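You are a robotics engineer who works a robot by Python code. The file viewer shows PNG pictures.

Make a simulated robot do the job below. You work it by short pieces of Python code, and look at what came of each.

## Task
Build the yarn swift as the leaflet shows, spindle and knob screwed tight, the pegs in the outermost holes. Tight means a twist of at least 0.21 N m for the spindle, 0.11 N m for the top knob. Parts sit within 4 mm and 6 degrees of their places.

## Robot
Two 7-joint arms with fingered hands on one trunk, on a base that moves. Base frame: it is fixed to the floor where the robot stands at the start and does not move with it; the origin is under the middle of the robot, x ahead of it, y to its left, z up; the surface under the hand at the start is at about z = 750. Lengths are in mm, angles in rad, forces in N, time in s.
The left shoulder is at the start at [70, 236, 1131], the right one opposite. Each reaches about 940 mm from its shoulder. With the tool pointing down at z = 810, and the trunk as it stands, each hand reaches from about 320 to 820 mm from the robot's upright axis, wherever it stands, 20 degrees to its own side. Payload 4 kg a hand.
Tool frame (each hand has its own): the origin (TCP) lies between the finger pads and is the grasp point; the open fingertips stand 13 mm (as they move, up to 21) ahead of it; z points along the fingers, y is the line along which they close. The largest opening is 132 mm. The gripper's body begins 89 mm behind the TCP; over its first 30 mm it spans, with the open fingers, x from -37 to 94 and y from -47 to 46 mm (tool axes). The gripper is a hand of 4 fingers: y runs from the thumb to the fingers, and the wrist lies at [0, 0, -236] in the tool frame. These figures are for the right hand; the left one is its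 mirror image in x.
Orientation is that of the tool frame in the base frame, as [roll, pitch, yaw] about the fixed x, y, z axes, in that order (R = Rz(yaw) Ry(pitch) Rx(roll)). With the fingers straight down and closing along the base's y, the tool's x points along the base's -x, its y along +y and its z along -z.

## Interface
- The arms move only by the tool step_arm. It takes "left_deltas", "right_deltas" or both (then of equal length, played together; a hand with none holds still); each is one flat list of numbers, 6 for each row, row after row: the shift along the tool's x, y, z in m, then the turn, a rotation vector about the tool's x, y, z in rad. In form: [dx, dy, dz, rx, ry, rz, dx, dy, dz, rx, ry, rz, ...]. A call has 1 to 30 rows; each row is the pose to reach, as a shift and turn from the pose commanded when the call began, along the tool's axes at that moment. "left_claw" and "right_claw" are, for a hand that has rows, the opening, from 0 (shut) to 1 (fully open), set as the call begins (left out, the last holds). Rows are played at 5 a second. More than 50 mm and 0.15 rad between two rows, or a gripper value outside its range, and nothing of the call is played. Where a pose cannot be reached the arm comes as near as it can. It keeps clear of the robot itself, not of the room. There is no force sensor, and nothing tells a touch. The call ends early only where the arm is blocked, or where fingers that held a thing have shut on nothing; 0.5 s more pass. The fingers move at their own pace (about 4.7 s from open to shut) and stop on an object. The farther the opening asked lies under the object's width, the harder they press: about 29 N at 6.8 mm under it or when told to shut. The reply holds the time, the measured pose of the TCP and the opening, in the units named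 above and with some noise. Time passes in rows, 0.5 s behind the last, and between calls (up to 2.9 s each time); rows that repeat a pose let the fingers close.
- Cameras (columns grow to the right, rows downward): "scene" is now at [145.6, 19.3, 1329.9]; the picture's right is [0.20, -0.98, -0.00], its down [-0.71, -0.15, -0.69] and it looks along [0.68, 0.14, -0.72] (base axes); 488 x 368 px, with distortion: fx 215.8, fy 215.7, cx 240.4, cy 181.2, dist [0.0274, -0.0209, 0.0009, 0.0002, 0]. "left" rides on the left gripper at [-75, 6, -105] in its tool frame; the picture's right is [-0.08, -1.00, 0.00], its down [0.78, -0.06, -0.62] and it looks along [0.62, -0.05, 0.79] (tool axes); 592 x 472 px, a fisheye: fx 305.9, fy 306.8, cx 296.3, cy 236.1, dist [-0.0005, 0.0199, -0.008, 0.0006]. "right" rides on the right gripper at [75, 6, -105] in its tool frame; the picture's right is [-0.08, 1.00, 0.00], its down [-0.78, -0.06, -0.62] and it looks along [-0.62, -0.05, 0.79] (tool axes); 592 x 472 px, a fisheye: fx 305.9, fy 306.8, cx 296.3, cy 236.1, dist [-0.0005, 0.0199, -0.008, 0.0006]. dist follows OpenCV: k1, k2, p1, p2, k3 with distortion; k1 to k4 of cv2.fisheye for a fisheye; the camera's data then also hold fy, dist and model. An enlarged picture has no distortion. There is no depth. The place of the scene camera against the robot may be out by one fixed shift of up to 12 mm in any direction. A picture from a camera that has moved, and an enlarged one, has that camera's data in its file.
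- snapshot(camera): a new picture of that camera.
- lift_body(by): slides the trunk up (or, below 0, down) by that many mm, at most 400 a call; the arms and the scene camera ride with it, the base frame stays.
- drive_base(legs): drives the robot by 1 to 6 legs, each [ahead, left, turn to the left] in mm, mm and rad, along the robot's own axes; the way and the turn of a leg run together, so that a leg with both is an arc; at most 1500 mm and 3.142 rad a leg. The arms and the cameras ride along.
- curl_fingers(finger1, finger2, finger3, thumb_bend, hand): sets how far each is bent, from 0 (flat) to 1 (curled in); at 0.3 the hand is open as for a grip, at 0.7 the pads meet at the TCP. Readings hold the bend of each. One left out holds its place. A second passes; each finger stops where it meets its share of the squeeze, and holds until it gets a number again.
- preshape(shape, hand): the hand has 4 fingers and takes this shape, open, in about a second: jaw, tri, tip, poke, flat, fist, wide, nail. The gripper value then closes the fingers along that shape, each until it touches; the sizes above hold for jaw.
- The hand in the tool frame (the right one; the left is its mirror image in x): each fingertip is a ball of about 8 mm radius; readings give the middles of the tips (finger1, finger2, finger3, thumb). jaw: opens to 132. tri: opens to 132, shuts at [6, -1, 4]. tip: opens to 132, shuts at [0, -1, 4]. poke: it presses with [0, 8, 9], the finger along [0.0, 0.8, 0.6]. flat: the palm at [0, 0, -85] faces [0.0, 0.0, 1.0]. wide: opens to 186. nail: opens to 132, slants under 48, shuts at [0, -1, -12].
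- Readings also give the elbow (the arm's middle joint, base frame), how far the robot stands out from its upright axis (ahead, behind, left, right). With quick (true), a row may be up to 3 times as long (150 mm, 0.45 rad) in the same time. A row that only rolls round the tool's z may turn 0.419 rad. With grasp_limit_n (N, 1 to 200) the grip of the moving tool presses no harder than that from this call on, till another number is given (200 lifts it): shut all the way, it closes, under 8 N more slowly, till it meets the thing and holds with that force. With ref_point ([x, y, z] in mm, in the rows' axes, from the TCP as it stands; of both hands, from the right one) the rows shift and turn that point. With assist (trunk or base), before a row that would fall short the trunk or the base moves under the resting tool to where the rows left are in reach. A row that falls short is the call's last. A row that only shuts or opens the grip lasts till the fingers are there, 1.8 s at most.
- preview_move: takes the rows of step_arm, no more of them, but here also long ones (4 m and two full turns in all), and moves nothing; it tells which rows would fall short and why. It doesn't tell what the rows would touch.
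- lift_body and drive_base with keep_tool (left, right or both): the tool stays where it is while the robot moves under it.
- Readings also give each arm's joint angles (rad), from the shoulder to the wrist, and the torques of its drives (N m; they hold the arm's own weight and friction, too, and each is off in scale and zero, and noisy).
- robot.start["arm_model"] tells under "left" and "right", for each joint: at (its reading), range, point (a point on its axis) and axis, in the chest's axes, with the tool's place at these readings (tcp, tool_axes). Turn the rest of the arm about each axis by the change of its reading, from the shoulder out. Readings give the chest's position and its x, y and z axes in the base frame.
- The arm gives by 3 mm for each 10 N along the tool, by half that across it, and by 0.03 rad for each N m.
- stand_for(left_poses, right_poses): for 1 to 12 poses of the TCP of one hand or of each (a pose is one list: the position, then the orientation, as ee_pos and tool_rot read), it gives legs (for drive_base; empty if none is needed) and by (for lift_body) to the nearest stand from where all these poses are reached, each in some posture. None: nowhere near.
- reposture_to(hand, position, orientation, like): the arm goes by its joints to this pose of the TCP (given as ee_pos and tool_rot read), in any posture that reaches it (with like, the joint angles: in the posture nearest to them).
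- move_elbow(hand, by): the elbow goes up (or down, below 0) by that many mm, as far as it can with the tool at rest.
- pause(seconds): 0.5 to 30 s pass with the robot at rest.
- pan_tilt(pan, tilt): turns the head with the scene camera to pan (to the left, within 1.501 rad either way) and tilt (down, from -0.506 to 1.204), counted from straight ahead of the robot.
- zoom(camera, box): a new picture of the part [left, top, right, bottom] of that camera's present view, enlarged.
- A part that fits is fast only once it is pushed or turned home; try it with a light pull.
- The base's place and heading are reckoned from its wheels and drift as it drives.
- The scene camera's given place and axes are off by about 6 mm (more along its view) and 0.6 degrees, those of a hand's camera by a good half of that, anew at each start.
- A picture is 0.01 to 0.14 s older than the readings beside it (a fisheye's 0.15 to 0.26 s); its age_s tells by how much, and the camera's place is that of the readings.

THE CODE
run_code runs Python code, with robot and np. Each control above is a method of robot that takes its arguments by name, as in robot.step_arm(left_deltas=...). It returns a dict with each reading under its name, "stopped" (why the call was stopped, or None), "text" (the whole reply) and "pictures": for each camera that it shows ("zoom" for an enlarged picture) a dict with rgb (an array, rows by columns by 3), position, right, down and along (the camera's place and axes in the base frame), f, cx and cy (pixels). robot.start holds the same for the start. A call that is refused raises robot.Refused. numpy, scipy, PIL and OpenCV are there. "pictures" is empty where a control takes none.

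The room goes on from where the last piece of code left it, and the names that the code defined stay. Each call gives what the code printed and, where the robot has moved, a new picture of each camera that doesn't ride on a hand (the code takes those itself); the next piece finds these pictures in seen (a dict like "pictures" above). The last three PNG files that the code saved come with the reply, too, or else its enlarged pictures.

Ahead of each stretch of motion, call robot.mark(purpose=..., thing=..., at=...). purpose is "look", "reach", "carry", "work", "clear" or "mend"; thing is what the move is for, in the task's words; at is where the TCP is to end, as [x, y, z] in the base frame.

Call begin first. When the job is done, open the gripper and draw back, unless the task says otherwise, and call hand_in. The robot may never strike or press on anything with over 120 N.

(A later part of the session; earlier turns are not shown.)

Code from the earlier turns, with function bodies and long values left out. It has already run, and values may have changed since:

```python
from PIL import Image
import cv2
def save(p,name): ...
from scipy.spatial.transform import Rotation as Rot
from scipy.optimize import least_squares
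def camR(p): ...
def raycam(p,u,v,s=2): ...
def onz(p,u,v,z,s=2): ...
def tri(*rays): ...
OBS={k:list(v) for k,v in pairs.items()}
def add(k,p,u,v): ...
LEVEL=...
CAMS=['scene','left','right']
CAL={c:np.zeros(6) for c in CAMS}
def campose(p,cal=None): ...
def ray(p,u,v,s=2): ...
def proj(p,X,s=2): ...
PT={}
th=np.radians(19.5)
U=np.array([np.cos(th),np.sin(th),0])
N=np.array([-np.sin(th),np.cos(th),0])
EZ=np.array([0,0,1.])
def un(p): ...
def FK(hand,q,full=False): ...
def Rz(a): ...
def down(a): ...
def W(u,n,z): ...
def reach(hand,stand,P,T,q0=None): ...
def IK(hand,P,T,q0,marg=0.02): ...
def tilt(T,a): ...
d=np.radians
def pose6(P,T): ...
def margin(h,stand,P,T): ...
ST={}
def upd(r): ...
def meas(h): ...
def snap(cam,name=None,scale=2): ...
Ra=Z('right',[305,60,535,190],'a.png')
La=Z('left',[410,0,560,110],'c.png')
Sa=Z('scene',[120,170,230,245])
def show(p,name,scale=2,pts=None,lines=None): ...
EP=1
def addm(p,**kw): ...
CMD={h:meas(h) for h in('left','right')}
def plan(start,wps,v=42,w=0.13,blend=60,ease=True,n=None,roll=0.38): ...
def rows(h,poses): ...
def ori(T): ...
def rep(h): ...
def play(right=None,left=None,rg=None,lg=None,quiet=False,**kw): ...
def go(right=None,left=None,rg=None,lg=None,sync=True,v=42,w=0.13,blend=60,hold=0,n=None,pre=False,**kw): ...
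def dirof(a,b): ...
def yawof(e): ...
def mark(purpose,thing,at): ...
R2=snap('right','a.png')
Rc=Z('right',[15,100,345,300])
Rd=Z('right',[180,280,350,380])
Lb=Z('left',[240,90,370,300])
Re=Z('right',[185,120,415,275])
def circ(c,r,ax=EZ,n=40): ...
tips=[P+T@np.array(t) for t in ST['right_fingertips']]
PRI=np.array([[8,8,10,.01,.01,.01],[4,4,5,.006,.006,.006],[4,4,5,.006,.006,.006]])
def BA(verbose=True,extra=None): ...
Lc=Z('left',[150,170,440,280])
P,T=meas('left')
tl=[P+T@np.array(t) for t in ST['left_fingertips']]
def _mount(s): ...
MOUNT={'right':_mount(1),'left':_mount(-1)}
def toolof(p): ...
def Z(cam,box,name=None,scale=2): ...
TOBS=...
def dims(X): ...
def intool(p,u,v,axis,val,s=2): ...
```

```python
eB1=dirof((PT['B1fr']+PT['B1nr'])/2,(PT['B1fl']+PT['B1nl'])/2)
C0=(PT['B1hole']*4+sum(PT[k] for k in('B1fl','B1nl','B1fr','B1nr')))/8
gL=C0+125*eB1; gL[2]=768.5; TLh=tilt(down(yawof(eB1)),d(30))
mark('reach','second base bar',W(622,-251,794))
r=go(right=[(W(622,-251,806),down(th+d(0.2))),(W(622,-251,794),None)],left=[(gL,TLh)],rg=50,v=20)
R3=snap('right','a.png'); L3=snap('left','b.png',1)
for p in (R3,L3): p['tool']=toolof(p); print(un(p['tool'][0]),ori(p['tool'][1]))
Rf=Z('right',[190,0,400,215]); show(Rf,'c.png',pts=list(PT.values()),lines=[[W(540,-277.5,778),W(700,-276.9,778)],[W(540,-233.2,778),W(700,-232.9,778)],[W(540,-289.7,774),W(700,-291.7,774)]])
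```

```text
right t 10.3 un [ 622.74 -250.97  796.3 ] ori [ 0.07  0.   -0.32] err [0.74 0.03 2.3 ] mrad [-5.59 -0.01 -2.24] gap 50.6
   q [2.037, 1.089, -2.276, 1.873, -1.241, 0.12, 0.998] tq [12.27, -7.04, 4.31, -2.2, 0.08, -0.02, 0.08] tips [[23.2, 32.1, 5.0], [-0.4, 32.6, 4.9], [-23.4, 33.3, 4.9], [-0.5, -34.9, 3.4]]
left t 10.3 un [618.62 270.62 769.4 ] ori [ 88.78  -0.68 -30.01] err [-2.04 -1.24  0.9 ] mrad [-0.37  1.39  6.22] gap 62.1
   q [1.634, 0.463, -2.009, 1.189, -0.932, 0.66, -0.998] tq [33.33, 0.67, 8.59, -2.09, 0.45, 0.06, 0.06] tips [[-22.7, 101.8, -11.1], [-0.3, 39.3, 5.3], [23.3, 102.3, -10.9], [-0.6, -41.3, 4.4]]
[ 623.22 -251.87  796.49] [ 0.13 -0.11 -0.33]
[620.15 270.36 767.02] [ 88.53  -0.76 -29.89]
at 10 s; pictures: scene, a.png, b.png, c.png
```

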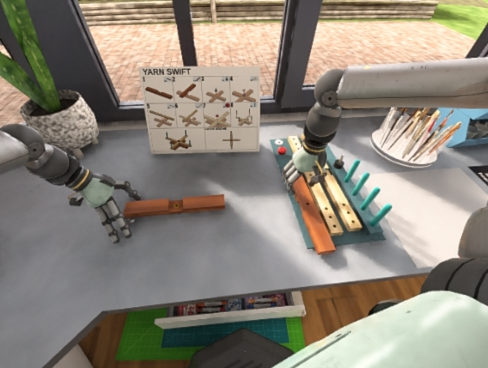

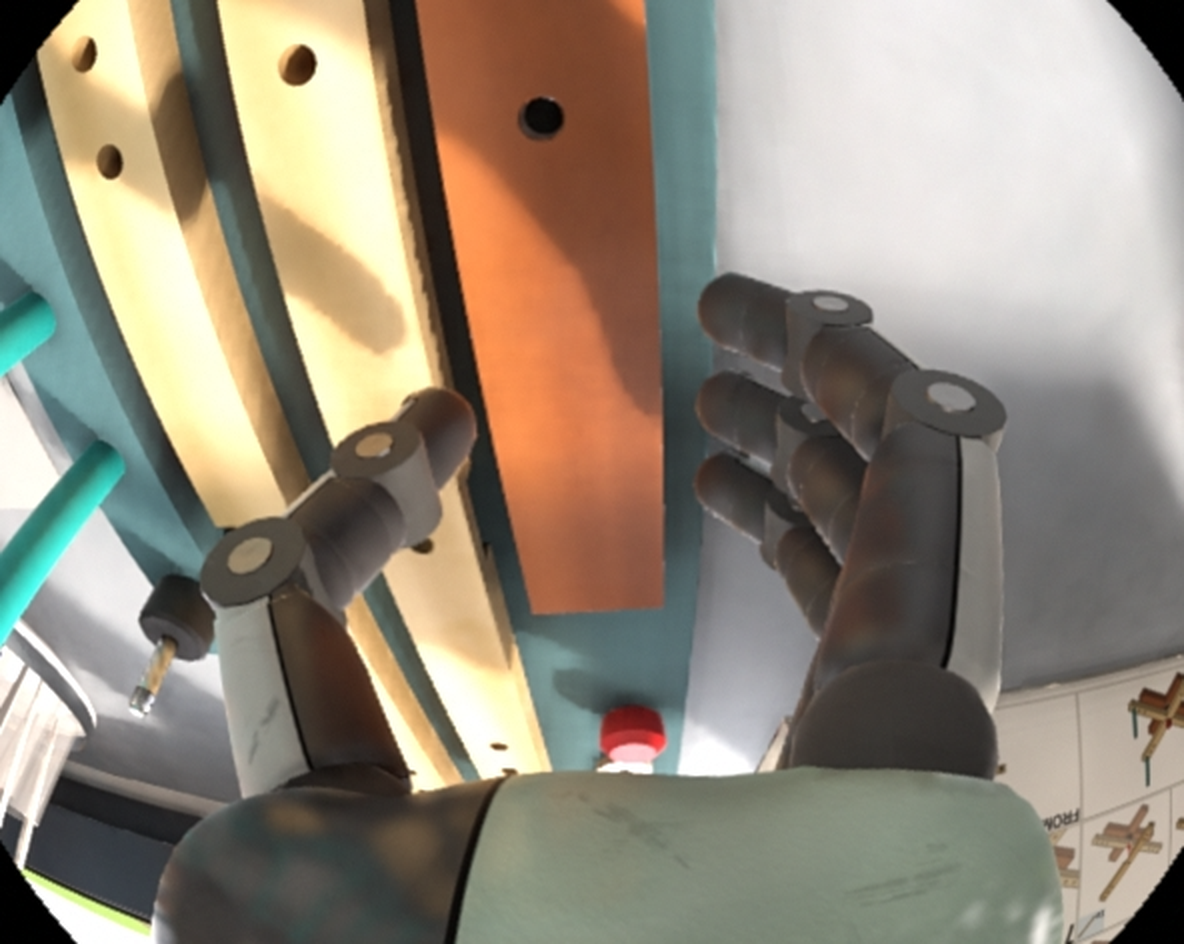

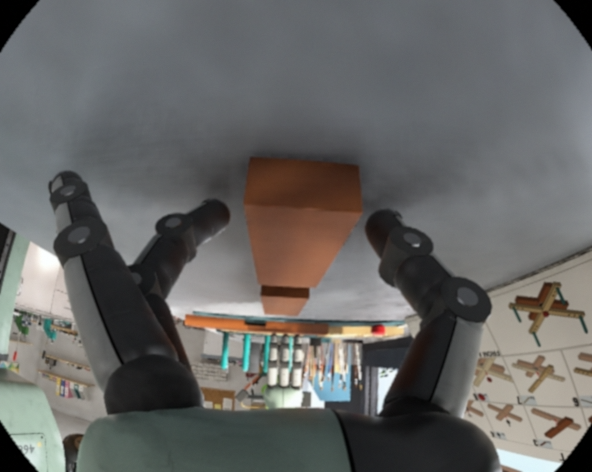

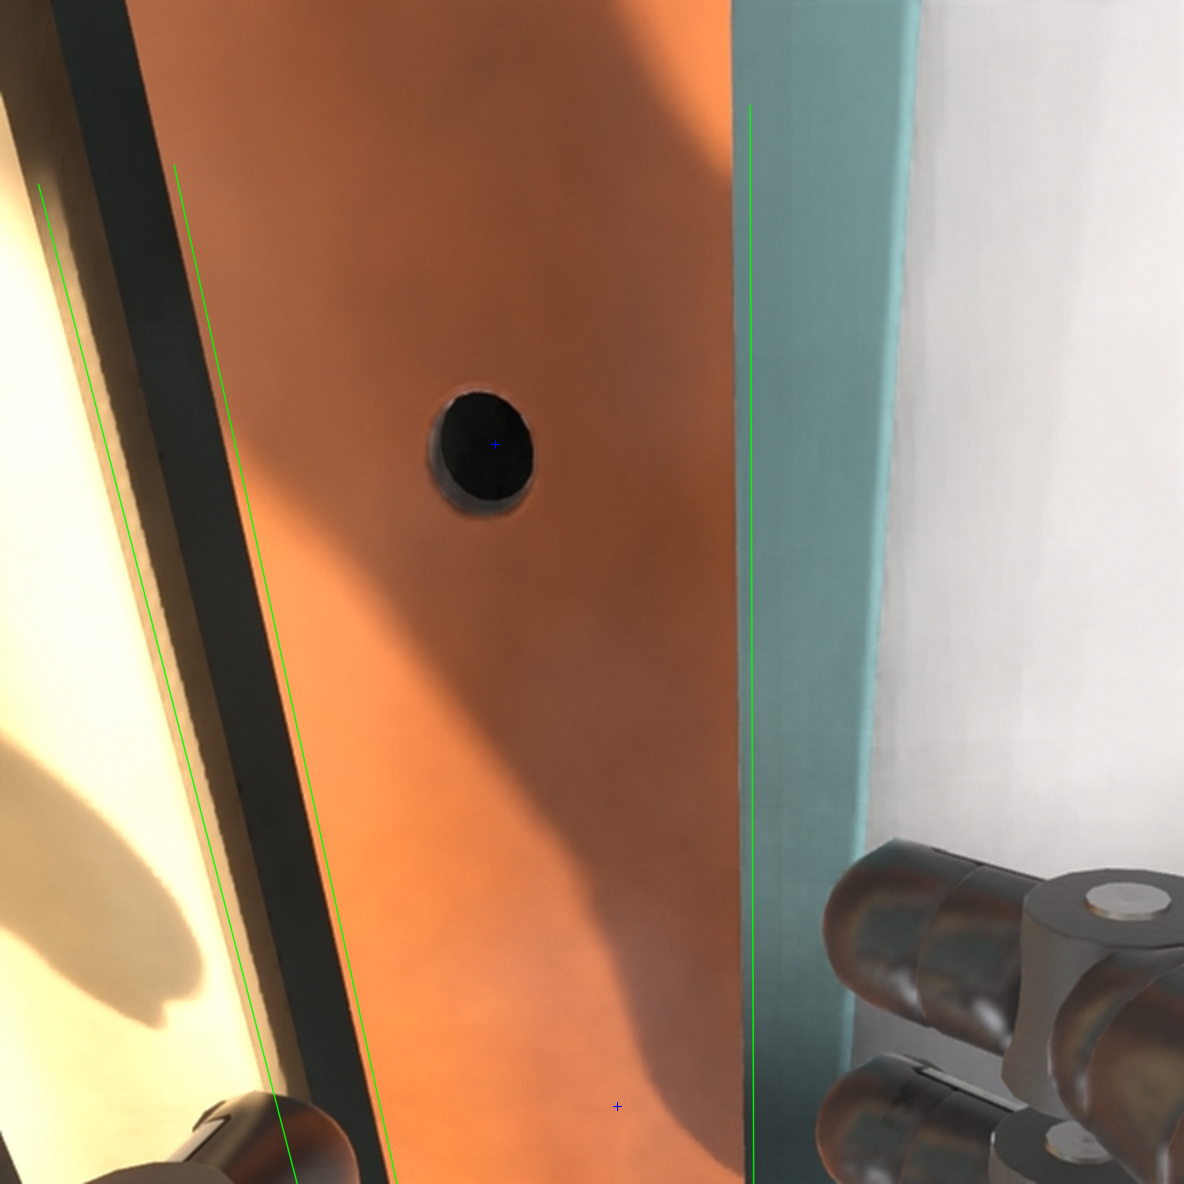

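```python
def fresh(h):
    p=snap(h); a=toolof(p); b=meas(h)
    return (a[0]+b[0])/2, Rot.from_matrix([a[1],b[1]]).mean().as_matrix()
def resync(h,k=0.5):
    P,T=fresh(h); P0,T0=CMD[h]
    CMD[h]=(P0+k*(P-P0),Rot.from_rotvec(k*Rot.from_matrix(T@T0.T).as_rotvec()).as_matrix()@T0)
_go=go
def go(*a,**k): k.setdefault('sync',False); return _go(*a,**k)
resync('right',1); resync('left',.7)
Tg=down(th+d(0.8))
pr=[(W(622,n+34.7,z+4),Tg) for n,z in [(-285.5,788),(-285.3,783.5),(-283.5,782),(-281,781.5),(-277,781.3),(-277.5,778.5),(-278.3,775),(-278.5,772),(-278.5,770.5)]]
mark('reach','second base bar',pr[-1][0])
r=play(right=pr,left=[(gL+U*0.5,TLh)],lg=20,grasp_limit_n=15)
R3=snap('right','a.png'); L3=snap('left','b.png',1)
for p in (R3,L3): p['tool']=toolof(p); print(un(p['tool'][0]),ori(p['tool'][1]))
Z('scene',[270,160,350,220],'c.png');
```

```text
right t 12.5 un [ 621.63 -242.73  774.6 ] ori [ 0.59 -0.    0.03] err [-0.37  1.07  0.1 ] mrad [ 0.59  0.01 -3.71] gap 49.3
   q [1.944, 1.086, -2.225, 1.862, -1.211, 0.079, 0.997] tq [13.73, -5.04, 4.18, -1.03, -0.11, 0.17, -0.05] tips [[23.2, 32.1, 5.0], [-0.4, 32.6, 4.9], [-23.4, 33.3, 4.9], [0.3, -34.4, 5.0]]
left t 12.5 un [619.26 270.93 769.5 ] ori [ 88.55  -0.88 -29.95] err [-1.91 -0.94  1.  ] mrad [0.68 3.1  2.22] gap 37.8
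   q [1.634, 0.459, -2.012, 1.182, -0.932, 0.663, -1.0] tq [34.18, -0.34, 8.52, -3.11, 0.49, 0.07, 0.04] tips [[-23.1, 87.6, -0.1], [0.2, 26.1, 5.1], [23.2, 86.6, 0.1], [0.0, -28.8, 4.1]]
[ 621.98 -241.95  774.84] [ 0.8  -0.04  0.11]
[619.83 271.17 768.56] [ 88.55  -0.87 -29.92]
at 13 s; pictures: scene, a.png, b.png, c.png
```

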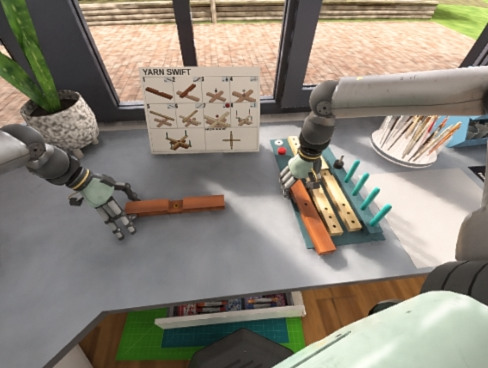

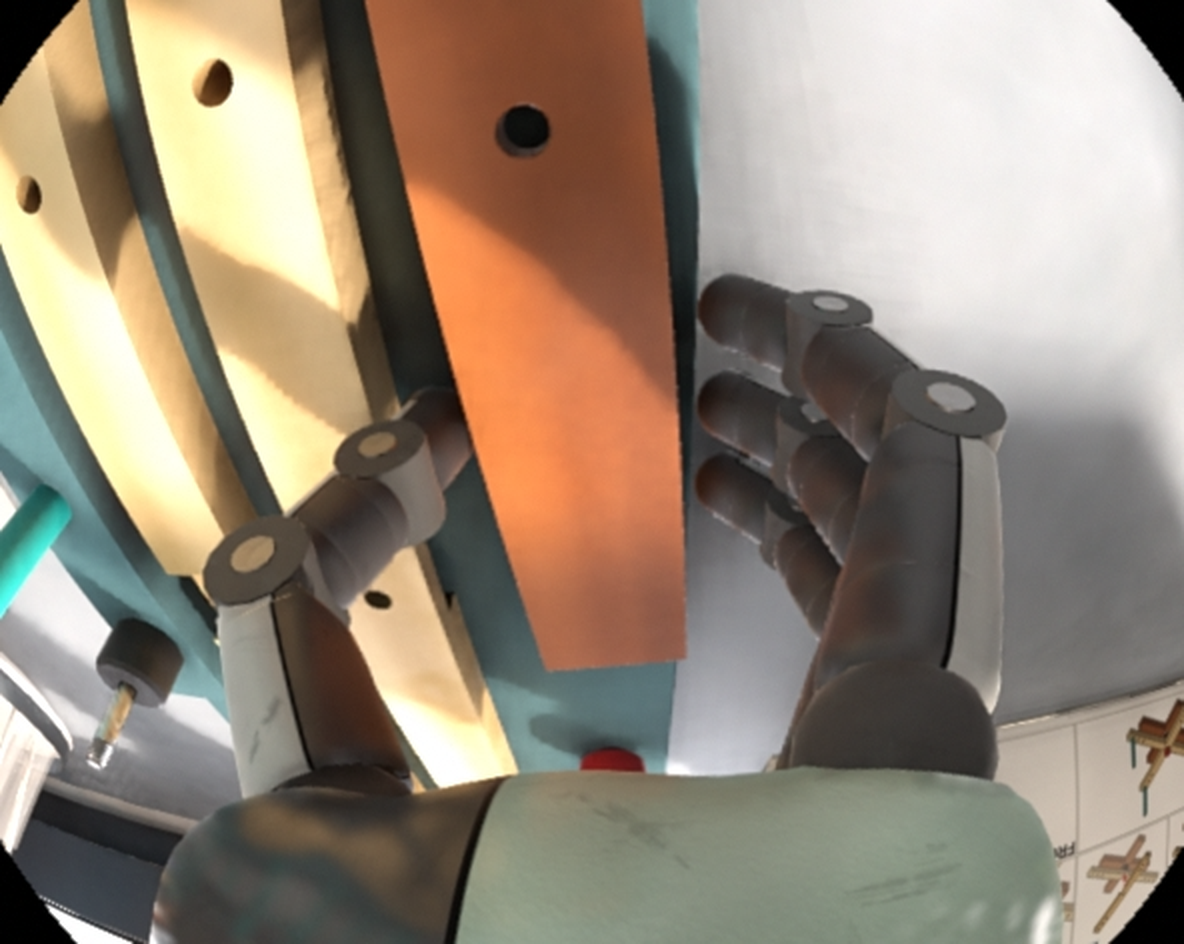

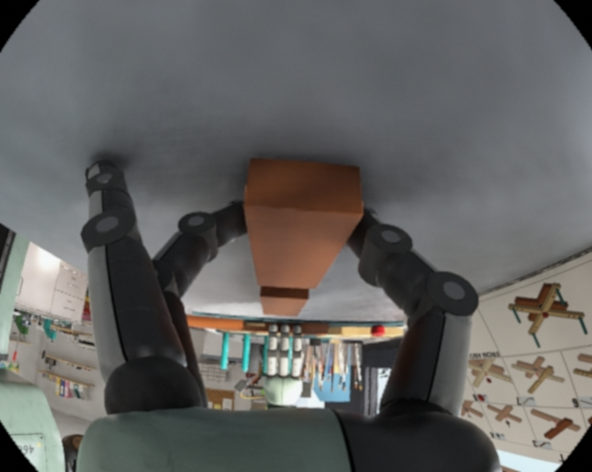

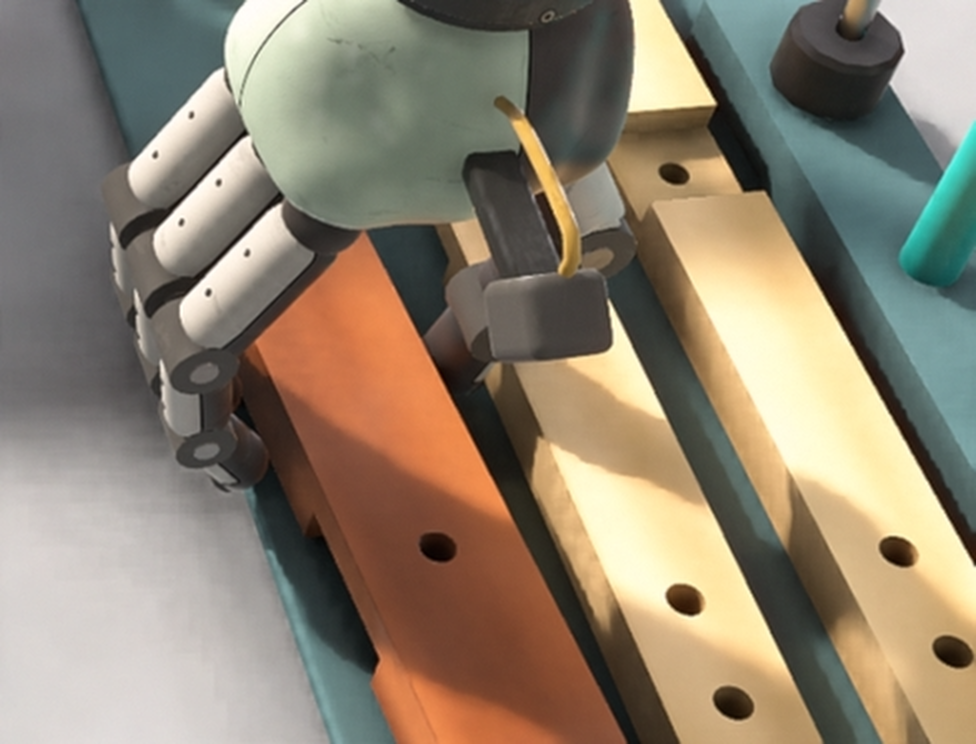

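```python
P0,T0=CMD['right']
r=play(right=[(P0-N*1.5,down(th+d(1.5)))],rg=0,grasp_limit_n=200)
mark('carry','second base bar',P0+EZ*45+N*20)
r=go(right=[(P0+EZ*30,None),(P0+EZ*48+N*20,None)],v=20)
R3=snap('right','a.png'); L3=Z('left',[170,290,400,380],'b.png')
```

```text
right t 13.2 un [ 622.21 -244.1   772.4 ] ori [1.56 0.17 0.04] err [ 0.21  1.2  -2.1 ] mrad [ 0.67 -2.98  1.07] gap 41.1
   q [1.944, 1.089, -2.227, 1.866, -1.21, 0.075, 0.981] tq [12.58, -4.87, 4.63, -1.36, -0.24, 0.06, 0.0] tips [[23.2, 27.8, 5.3], [0.0, 27.7, 4.9], [-23.2, 28.0, 4.9], [-0.7, -32.2, 4.1]]
right t 14.7 un [ 621.9  -223.09  820.6 ] ori [1.56 0.17 0.04] err [-0.1   0.71 -1.9 ] mrad [ 0.67 -2.98  1.07] gap 39.0
   q [2.012, 1.059, -2.162, 1.899, -1.307, 0.138, 1.04] tq [13.32, -6.06, 5.58, -2.36, -0.15, 0.31, -0.06] tips [[23.1, 26.1, 5.4], [0.9, 26.8, 4.3], [-22.5, 26.6, 4.9], [-0.8, -28.6, 3.5]]
at 15 s; pictures: scene, a.png, b.png
```

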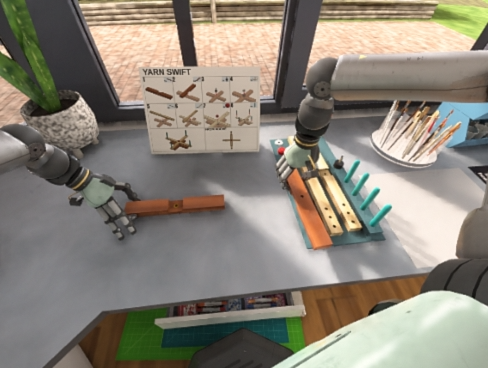

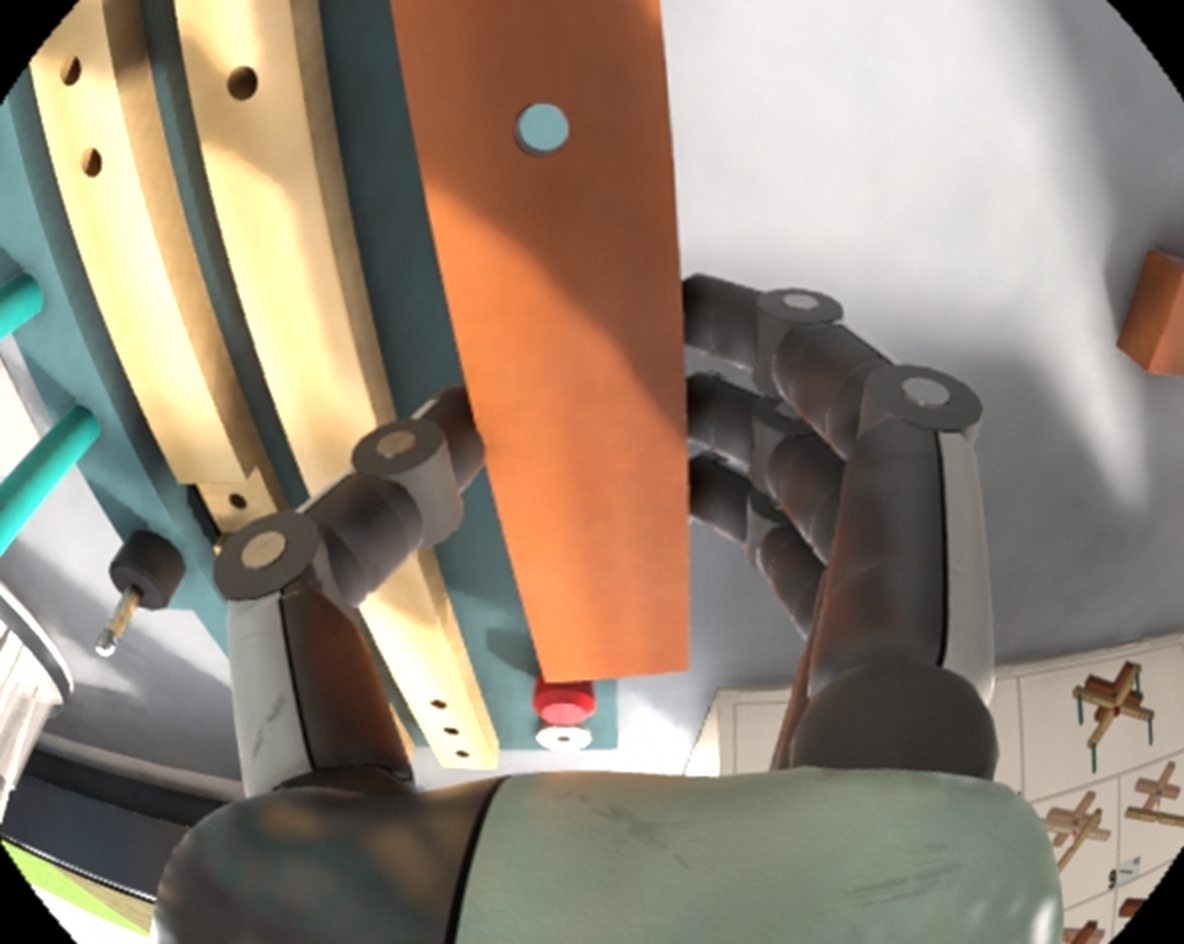

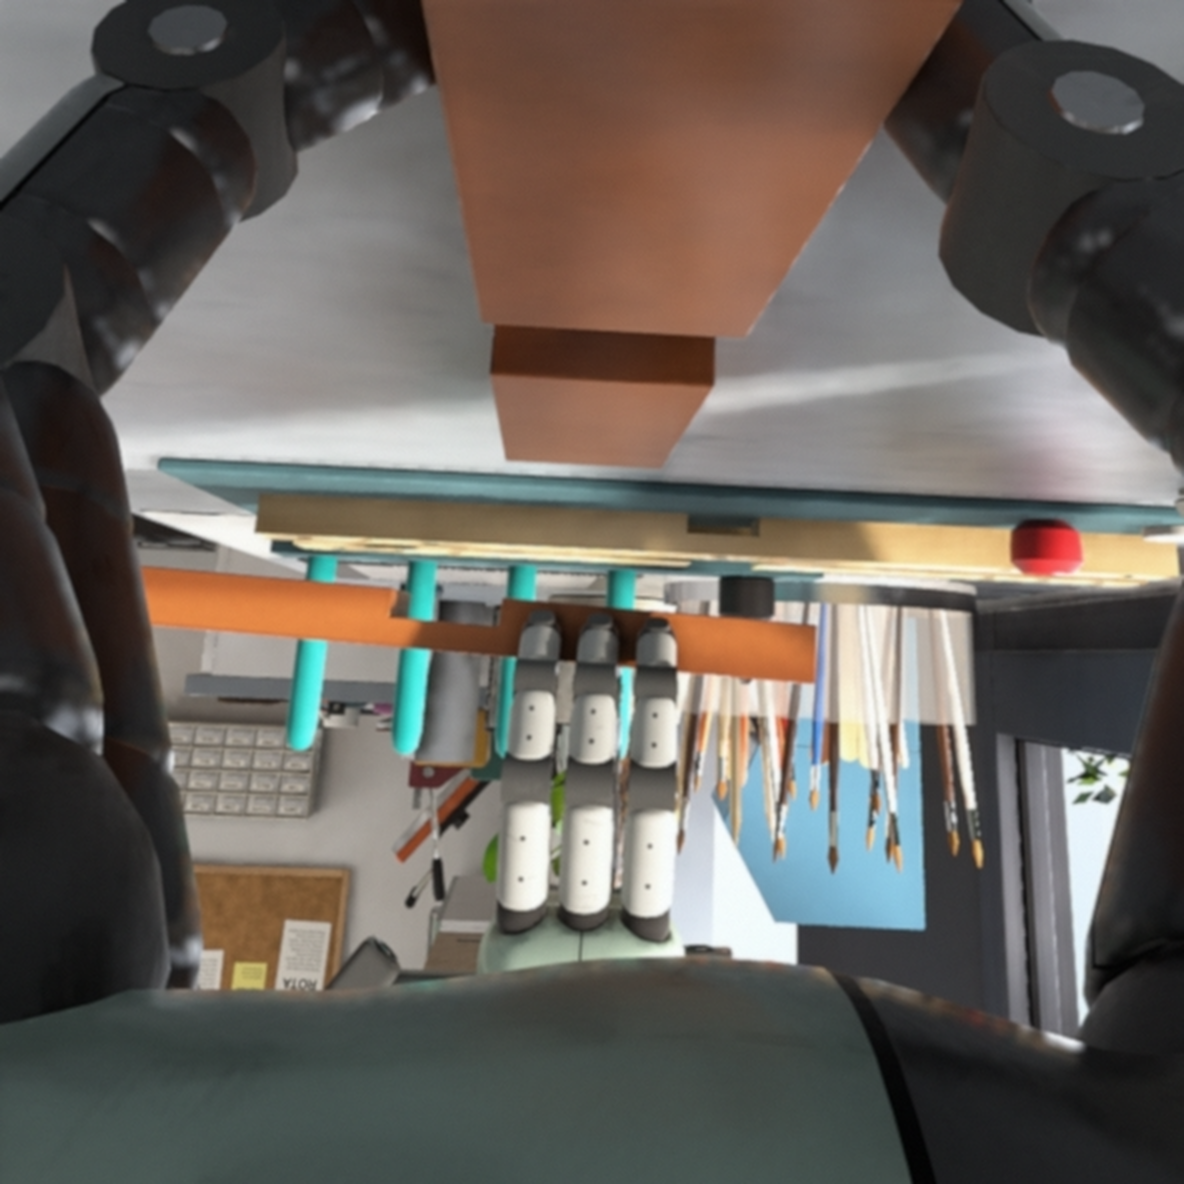

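```python
from scipy.ndimage import map_coordinates, gaussian_filter
EX,EY=np.eye(3)[:2]
def barmodel(L,w,h,up,nw,holes):
    # samples: point, tangent, normal1, normal2
    S=[]
    def edge(a,b,n1,n2,both=False):
        a=np.array(a,float);b=np.array(b,float);l=np.linalg.norm(b-a);m=max(3,int(l/(1.2 if l<60 else 3)))
        for t in (np.arange(m)+1)/(m+1): S.append((a+(b-a)*t,(b-a)/l,n1,n2))
    x=L/2;y=w/2;q=nw/2
    for s in(1,-1):
        for z,nz,cut in((0,EZ,up),(-h,-EZ,not up)):
            edge((s*x,-y,z),(s*x,y,z),s*EX,nz)
            if cut:
                for t in (1,-1):
                    edge((t*q,s*y,z),(t*x,s*y,z),s*EY,nz); edge((t*q,s*y,z),(t*q,s*y,-h/2),s*EY,s*EY)
                edge((s*q,-y,z),(s*q,y,z),nz,nz); edge((-q,s*y,-h/2),(q,s*y,-h/2),s*EY,s*EY)
            else: edge((-x,s*y,z),(x,s*y,z),s*EY,nz)
        for t in(1,-1): edge((s*x,t*y,0),(s*x,t*y,-h),s*EX,t*EY)
    for hx,hz,r in holes:
        for a in np.arange(24)/24*2*np.pi: S.append((np.array([hx+r*np.cos(a),r*np.sin(a),hz]),np.array([-np.sin(a),np.cos(a),0]),EZ,EZ))
    return np.array(S)
MB1=barmodel(300,44,22,True,44.8,[(0,-11,4.2)]); MB2=barmodel(300,44,22,False,44.8,[(0,0,4.4)])
def samples(M,p,P,T):
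    o,_=campose(p)
    if callable(M): X,Tn=M(T.T@(o-P)); return P+X@T.T,Tn@T.T,X
    v=T.T@(o-P)-M[:,0]; v/=np.linalg.norm(v,axis=1,keepdims=True)
    ok=np.maximum((v*M[:,2]).sum(1),(v*M[:,3]).sum(1))>0.15
    return P+M[ok,0]@T.T,M[ok,1]@T.T,M[ok,0]
def fit(M,pics,P,T,rng=(4,2.5,1.5,1,.7),free=(1,1,1,1,1,1),names=None,prior=(5,.06),keep=None,minpx=1.5,wts=None,quiet=False):
    P=np.array(P,float); P00,T00=P.copy(),T.copy(); free=np.array(free,bool)
    ims=[gaussian_filter(np.sqrt(p['rgb'].astype(float)+8)*16,(0.7,0.7,0)) for p in pics]
    for R in rng:
        data=[]
        for j,(p,im) in enumerate(zip(pics,ims)):
            X,Tn,X0=samples(M,p,P,T); o,Rc_=campose(p); dep=(X-o)@Rc_[:,2]
            uv=proj(p,X,1); t=proj(p,X+Tn*.1,1)-uv; t/=np.linalg.norm(t,axis=1,keepdims=True); nn=t[:,::-1]*[1,-1]
            H,Wd=im.shape[:2]; ok=(dep>20)&(uv[:,0]>4)&(uv[:,0]<Wd-5)&(uv[:,1]>4)&(uv[:,1]<H-5)
            if keep is not None: ok&=keep(j,X0,uv*2)
            if ok.sum()<2: data.append(None); continue
            uv,t,nn,X0,dep=uv[ok],t[ok],nn[ok],X0[ok],dep[ok]; sc=p['f']/dep; Rp=np.maximum(R*sc,minpx)
            s=np.arange(-np.ceil(Rp.max())-1,np.ceil(Rp.max())+1.01,.25); pr=0
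            for a in(-1.5,0,1.5):
                q=uv[:,None]+nn[:,None]*s[None,:,None]+a*t[:,None]
                pr=pr+np.stack([map_coordinates(im[...,c],[q[...,1],q[...,0]],order=1,mode='nearest') for c in range(3)],-1)/3
            g=np.linalg.norm(pr[:,4:]-pr[:,:-4],axis=2); s=s[2:-2]
            pk=np.zeros_like(g,bool); pk[:,1:-1]=(g[:,1:-1]>=g[:,:-2])&(g[:,1:-1]>=g[:,2:])
            sco=g*pk*(np.abs(s)[None]<=Rp[:,None])*np.exp(-.5*(s[None]/Rp[:,None])**2)
            i=sco.argmax(1); gg=sco[np.arange(len(i)),i]; ok=gg>4
            data.append((p,X0[ok],(uv+nn*s[i][:,None])[ok],nn[ok],np.minimum(1,gg[ok]/15)/np.hypot(.3,sc[ok]*.12)*(wts[j] if wts else 1),sc[ok]) if ok.sum()>1 else None)
        def ps(x):
            y=np.zeros(6); y[free]=x; return P+y[:3],Rot.from_rotvec(y[3:]/100).as_matrix()@T
        def f(x):
            Pn,Tn=ps(x)
            return np.concatenate([((proj(p,Pn+X0@Tn.T,1)-m)*nn).sum(1)*w for p,X0,m,nn,w,sc in filter(None,data)]+[(Pn-P00)/prior[0],Rot.from_matrix(Tn@T00.T).as_rotvec()/prior[1]])
        s=least_squares(f,np.zeros(free.sum()),loss='cauchy',f_scale=max(1,R*2)); P,T=ps(s.x)
    for j,dd in enumerate(data):
        if dd is None: continue
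        p,X0,m,nn,w,sc=dd; e=((proj(p,P+X0@T.T,1)-m)*nn).sum(1)/sc
        if not quiet: print('  ',p['cam'],len(e),'med res mm %.2f'%np.median(np.abs(e)))
        if names and j<len(names) and names[j]: overlay(M,p,P,T,names[j])
    if not quiet: print('fit',un(P),'yaw,up.u,up.n',oo(T))
    return P,T
def oo(T): return np.array([np.degrees(np.arctan2(T[:,0]@N,T[:,0]@U)),np.degrees(np.arcsin(T[:,2]@U)),np.degrees(np.arcsin(T[:,2]@N))])
def overlay(M,p,P,T,name,scale=1.5):
    im=cv2.resize(p['rgb'],None,fx=scale,fy=scale,interpolation=cv2.INTER_CUBIC).copy()
    for uv in proj(p,samples(M,p,P,T)[0],scale):
        if np.abs(uv).max()<3000: cv2.circle(im,tuple(int(round(x*8)) for x in uv),6,(0,255,0),-1,cv2.LINE_AA,3)
    Image.fromarray(im).save(name)
def rel(tool,obj): return tool[1].T@(obj[0]-tool[0]),tool[1].T@obj[1]
def comp(tool,r): return tool[0]+tool[1]@r[0],tool[1]@r[1]
def toolfor(obj,r): T=obj[1]@r[1].T; return obj[0]-T@r[0],T
Rg=Z('right',[170,10,400,350]); Sg=Z('scene',[265,170,365,255])
P,T=Rg['tool']; T0=Rz(th+d(1.5))@Rot.from_rotvec([0,d(-2),0]).as_matrix()
B2=fit(MB2,[Rg,L3,Sg],P+T@np.array([62,0,-2.5]),T0,names=['a.png','b.png'])
print(rel(Rg['tool'],B2))
Lg=Z('left',[220,145,390,325]); Sg2=Z('scene',[120,170,230,245])
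B1=fit(MB1,[Lg,Sg2],np.array([*C0[:2],772]),Rz(yawof(eB1)),free=(1,1,1,0,0,1),names=['c.png'])
```

```text
right 175 med res mm 0.09
   left 232 med res mm 0.21
   scene 406 med res mm 0.17
fit [ 559.2  -226.23  823.01] yaw,up.u,up.n [ 3.17 -2.43  1.51]
(array([62.74, -2.81, -1.92]), array([[-1.  ,  0.03,  0.04],
       [ 0.03,  1.  ,  0.03],
       [-0.04,  0.03, -1.  ]]))
   left 278 med res mm 0.08
   scene 482 med res mm 0.26
fit [616.81 147.03 772.5 ] yaw,up.u,up.n [88.36  0.    0.  ]
at 15 s; pictures: a.png, b.png, c.png
```

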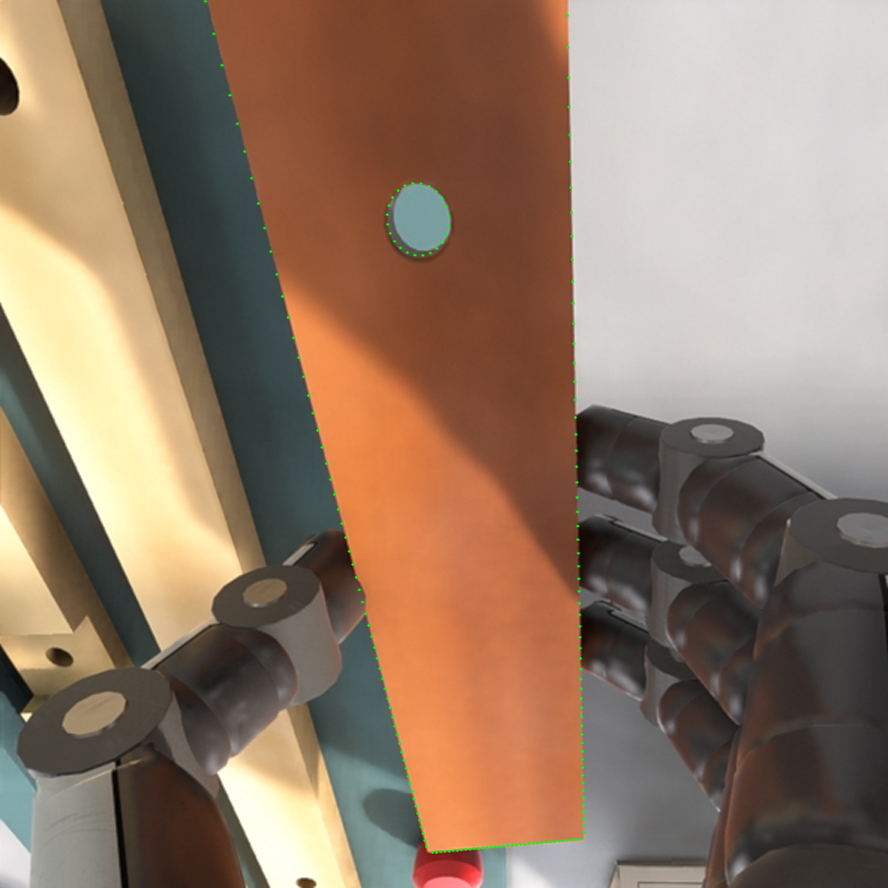

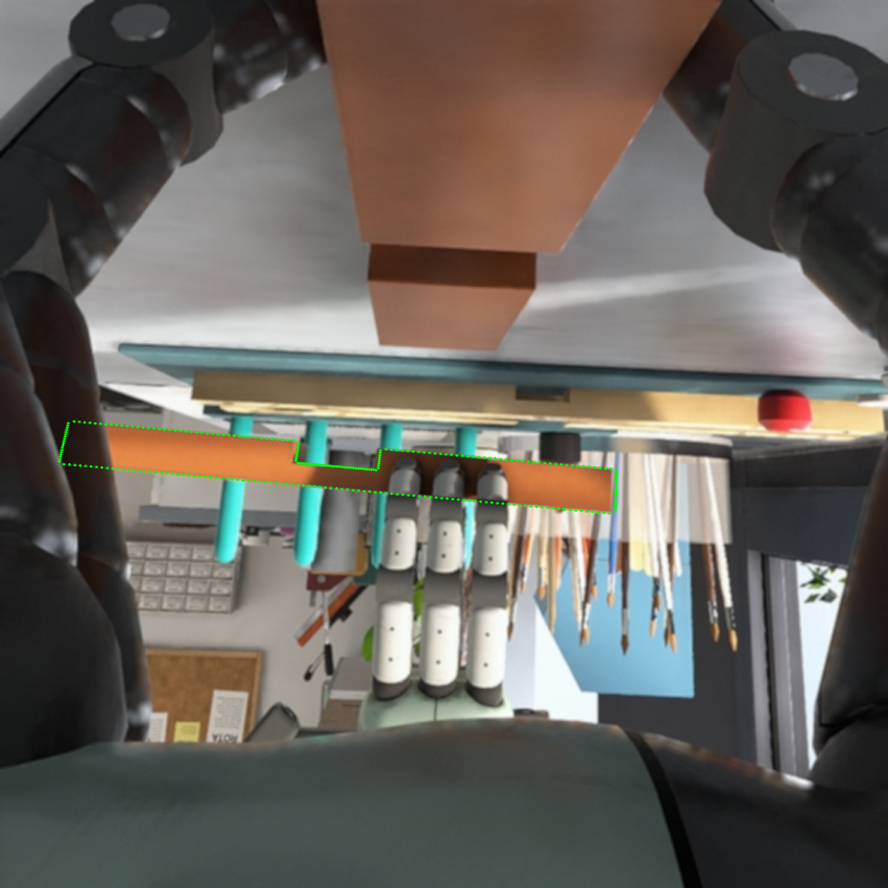

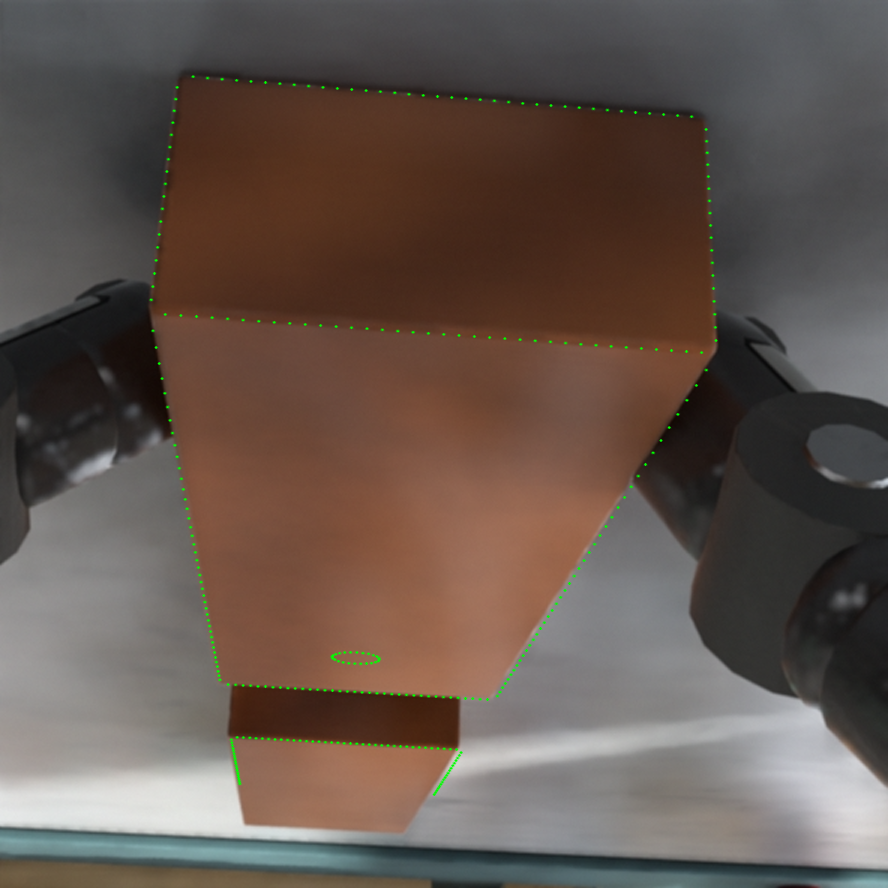

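```python
relB2=rel(Rg['tool'],B2)
TB=B1[1]@Rz(-np.pi/2); C=np.array([*B1[0][:2],0])
Pt,Tt=toolfor((C+EZ*799,TB),relB2)
resync('right',.5)
mark('carry','second base bar',Pt-EZ*27)
r=go(right=[(Pt+EZ*22,Tt),(Pt,Tt)],blend=80)
def box(cam,pts,m=6):
    p=snap(cam); uv=np.atleast_2d(proj(p,np.array(pts),1)); H,Wd=p['rgb'].shape[:2]
    lo=np.maximum(uv.min(0)-m,0); hi=np.minimum(uv.max(0)+m,[Wd,H]); return [lo[0],lo[1],hi[0],hi[1]]
def ZA(cam,c,r,name=None,scale=2):
    p=snap(cam); return Z(cam,box(cam,circ(c,r,c-campose(p)[0]),0),name,scale)
Rg=Z('right',[150,10,420,350]); Sg=ZA('scene',C+EZ*780,130); Lg=ZA('left',C+EZ*780,55)
B2=fit(MB2,[Rg,Lg,Sg],*comp(Rg['tool'],relB2),names=['a.png','b.png','c.png'])
B1=fit(MB1,[Rg,Lg,Sg],*B1,free=(1,1,1,0,0,1),rng=(2,1.5,1,.7))
```

```text
right t 18.3 un [677.99 148.6  796.5 ] ori [-3.33 -2.29  2.06] err [-1.5   2.3   1.92] mrad [3.6  0.69 0.37] gap 39.2
   q [1.733, 0.01, -2.058, 0.976, -1.218, 0.456, 1.337] tq [20.58, 0.85, 3.26, -3.94, 0.01, 0.31, 0.05] tips [[23.1, 26.1, 5.4], [0.9, 26.8, 4.3], [-22.5, 26.6, 4.9], [-0.8, -28.6, 3.5]]
   right 171 med res mm 0.17
   left 102 med res mm 0.09
   scene 331 med res mm 0.16
fit [616.38 149.63 800.91] yaw,up.u,up.n [-1.74  0.26 -0.8 ]
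   right 92 med res mm 0.24
   left 128 med res mm 0.11
   scene 376 med res mm 0.26
fit [617.35 147.29 772.43] yaw,up.u,up.n [88.31  0.    0.  ]
at 18 s; pictures: scene, a.png, b.png, c.png
```

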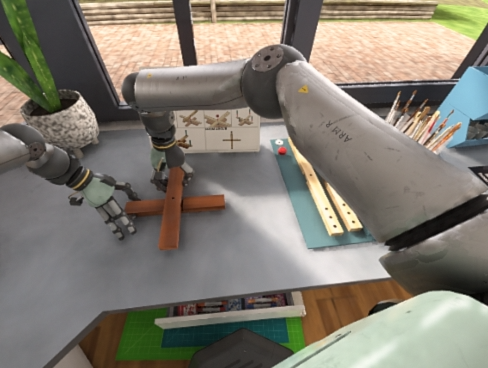

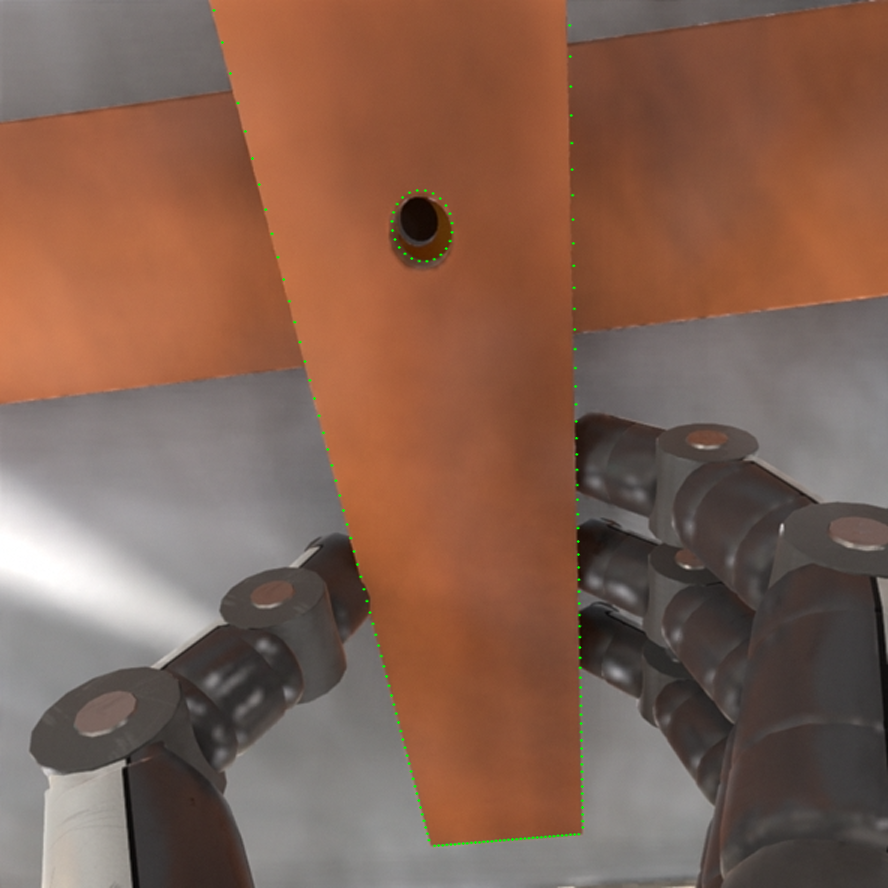

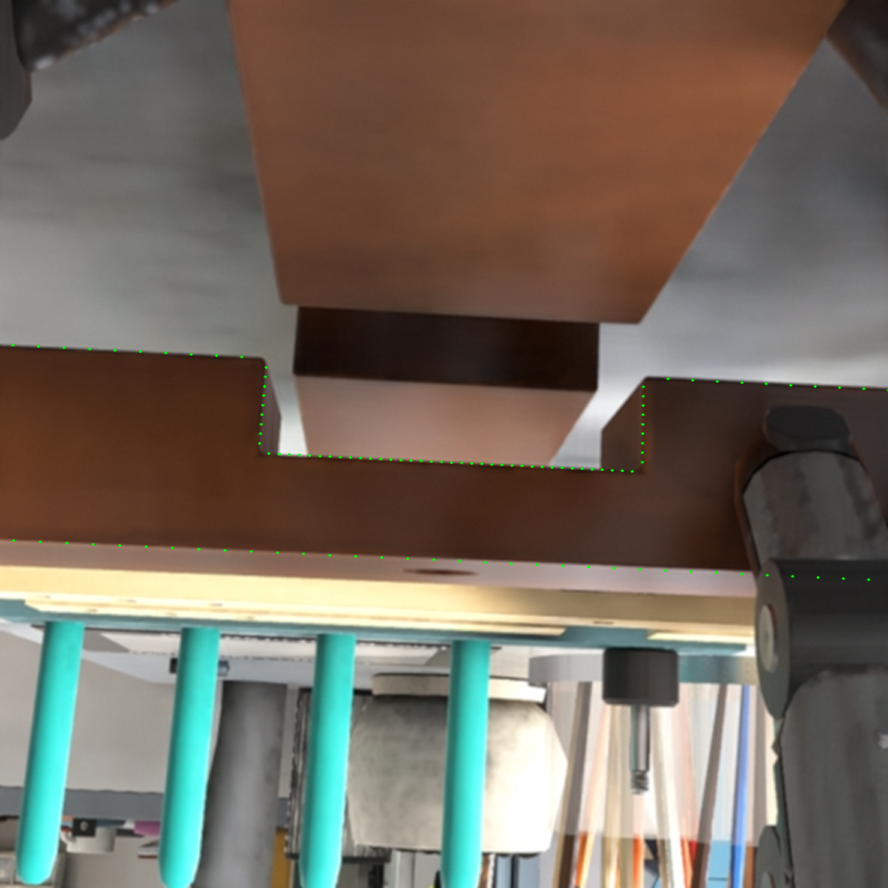

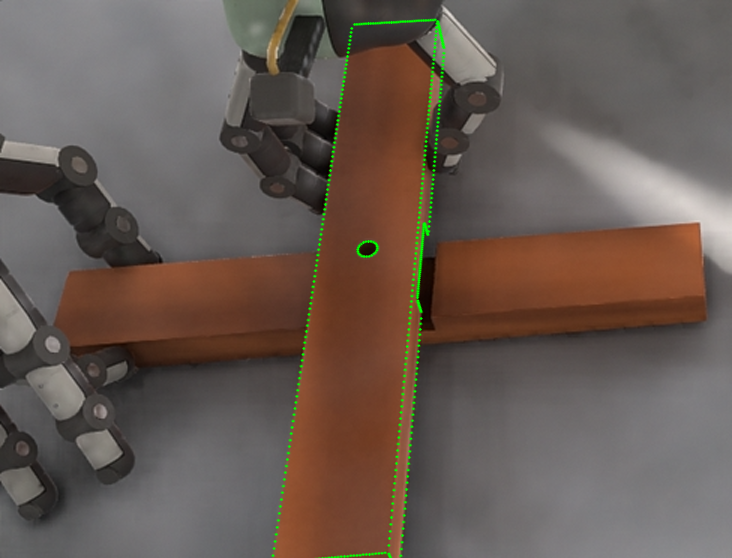

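```python
def onplane(p,u,v,nrm,pt,s=2):
    o,dd=ray(p,u,v,s); return o+dd*((pt-o)@nrm)/(dd@nrm)
print('hole',un(onz(Rg,421,232,801,1.5)),'insert',un(onz(Rg,419,219,761.3,1.5)))
for uv in((282,303),(640,323)): print('B1',un(onplane(Lg,*uv,eB1,C+22.6*eB1,1.5)))
for uv in((264,358),(646,378)): print('B2',un(onplane(Lg,*uv,eB1,C+24.5*eB1,1.5)))
Rh=ZA('right',B2[0],9,'a.png',1.5)
for pics in([Sg],[Rg]):
    a=fit(MB2,pics,*B2,free=(1,1,0,0,0,1),rng=(1.5,1,.7)); b=fit(MB1,pics,*B1,free=(1,1,0,0,0,1),rng=(1.5,1,.7))
print(un(Rg['tool'][0]),un(campose(Rg)[0]))
```

```text
hole [617.06 149.4  801.  ] insert [617.16 147.21 761.3 ]
B1 [595.59 170.23 772.19]
B1 [639.1  169.03 772.12]
B2 [594.24 172.16 779.3 ]
B2 [639.74 170.91 779.13]
   scene 333 med res mm 0.17
fit [616.49 149.77 800.91] yaw,up.u,up.n [-1.67  0.27 -0.8 ]
   scene 376 med res mm 0.19
fit [617.32 147.28 772.43] yaw,up.u,up.n [88.23  0.    0.  ]
   right 173 med res mm 0.09
fit [616.48 149.36 800.91] yaw,up.u,up.n [-1.63  0.27 -0.8 ]
   right 91 med res mm 0.09
fit [617.51 147.61 772.43] yaw,up.u,up.n [88.28  0.    0.  ]
[679.6  148.65 796.02] [610.77 155.43 909.28]
at 18 s; pictures: a.png
```

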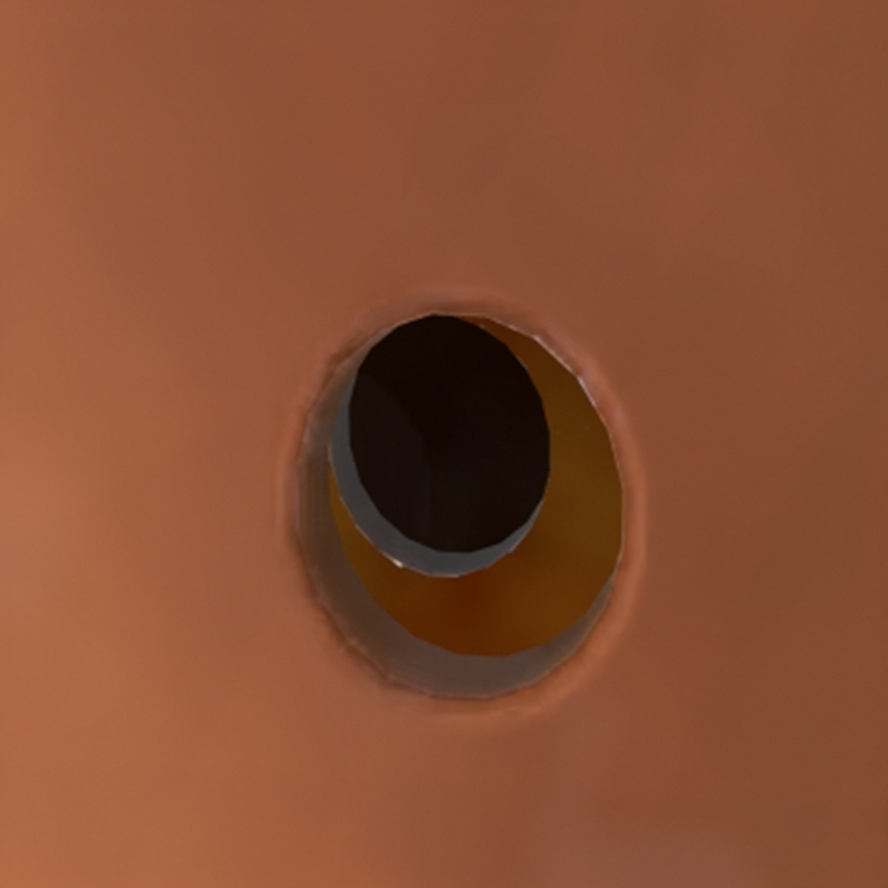

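```python
def shiftobj(h,cur,tgt):
    """command that moves the held thing from pose cur to pose tgt"""
    P,T=CMD[h]; dR=tgt[1]@cur[1].T; return tgt[0]+dR@(P-cur[0]),dR@T
C=np.array([*B1[0][:2],0]); TB=B1[1]@Rz(-np.pi/2)
cur=(C+W(-0.4,2.2,800.9),B2[1])
r=go(right=[shiftobj('right',cur,(C+EZ*794,TB)),shiftobj('right',cur,(C+EZ*785.5,TB))],v=10)
Rg=Z('right',[150,10,420,350]); Sg=ZA('scene',C+EZ*780,130); Lg=ZA('left',C+EZ*780,40)
B2=fit(MB2,[Rg,Lg,Sg],*comp(Rg['tool'],relB2),names=[None,'b.png'])
for pics in([Sg],[Rg]):
    a=fit(MB2,pics,*B2,free=(1,1,0,0,0,1),rng=(1.5,1,.7),quiet=True); b=fit(MB1,pics,*B1,free=(1,1,0,0,0,1),rng=(1.5,1,.7),quiet=True); print(un(a[0]-b[0]),oo(a[1])[0]-oo(b[1])[0])
Rh=ZA('right',B2[0],9,'a.png',1.5)
```

```text
right t 19.4 un [679.97 144.3  783.6 ] ori [-3.52 -2.46  1.04] err [0.05 0.21 4.08] mrad [-0.3   8.33 -3.95] gap 39.2
   q [1.71, -0.01, -2.079, 0.941, -1.22, 0.459, 1.323] tq [16.97, -0.56, 1.7, -3.57, -0.15, 0.24, -0.1] tips [[23.1, 26.1, 5.4], [0.9, 26.8, 4.3], [-22.6, 28.1, 5.7], [0.0, -28.0, 2.8]]
   right 75 med res mm 0.35
   left 42 med res mm 0.05
   scene 110 med res mm 0.39
fit [616.86 146.73 789.83] yaw,up.u,up.n [-1.43  0.25 -4.57]
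[-2.26 -0.63 17.4 ] -89.61257784951415
[-0.19 -0.88 17.4 ] -90.56139901822786
at 19 s; pictures: scene, b.png, a.png
```

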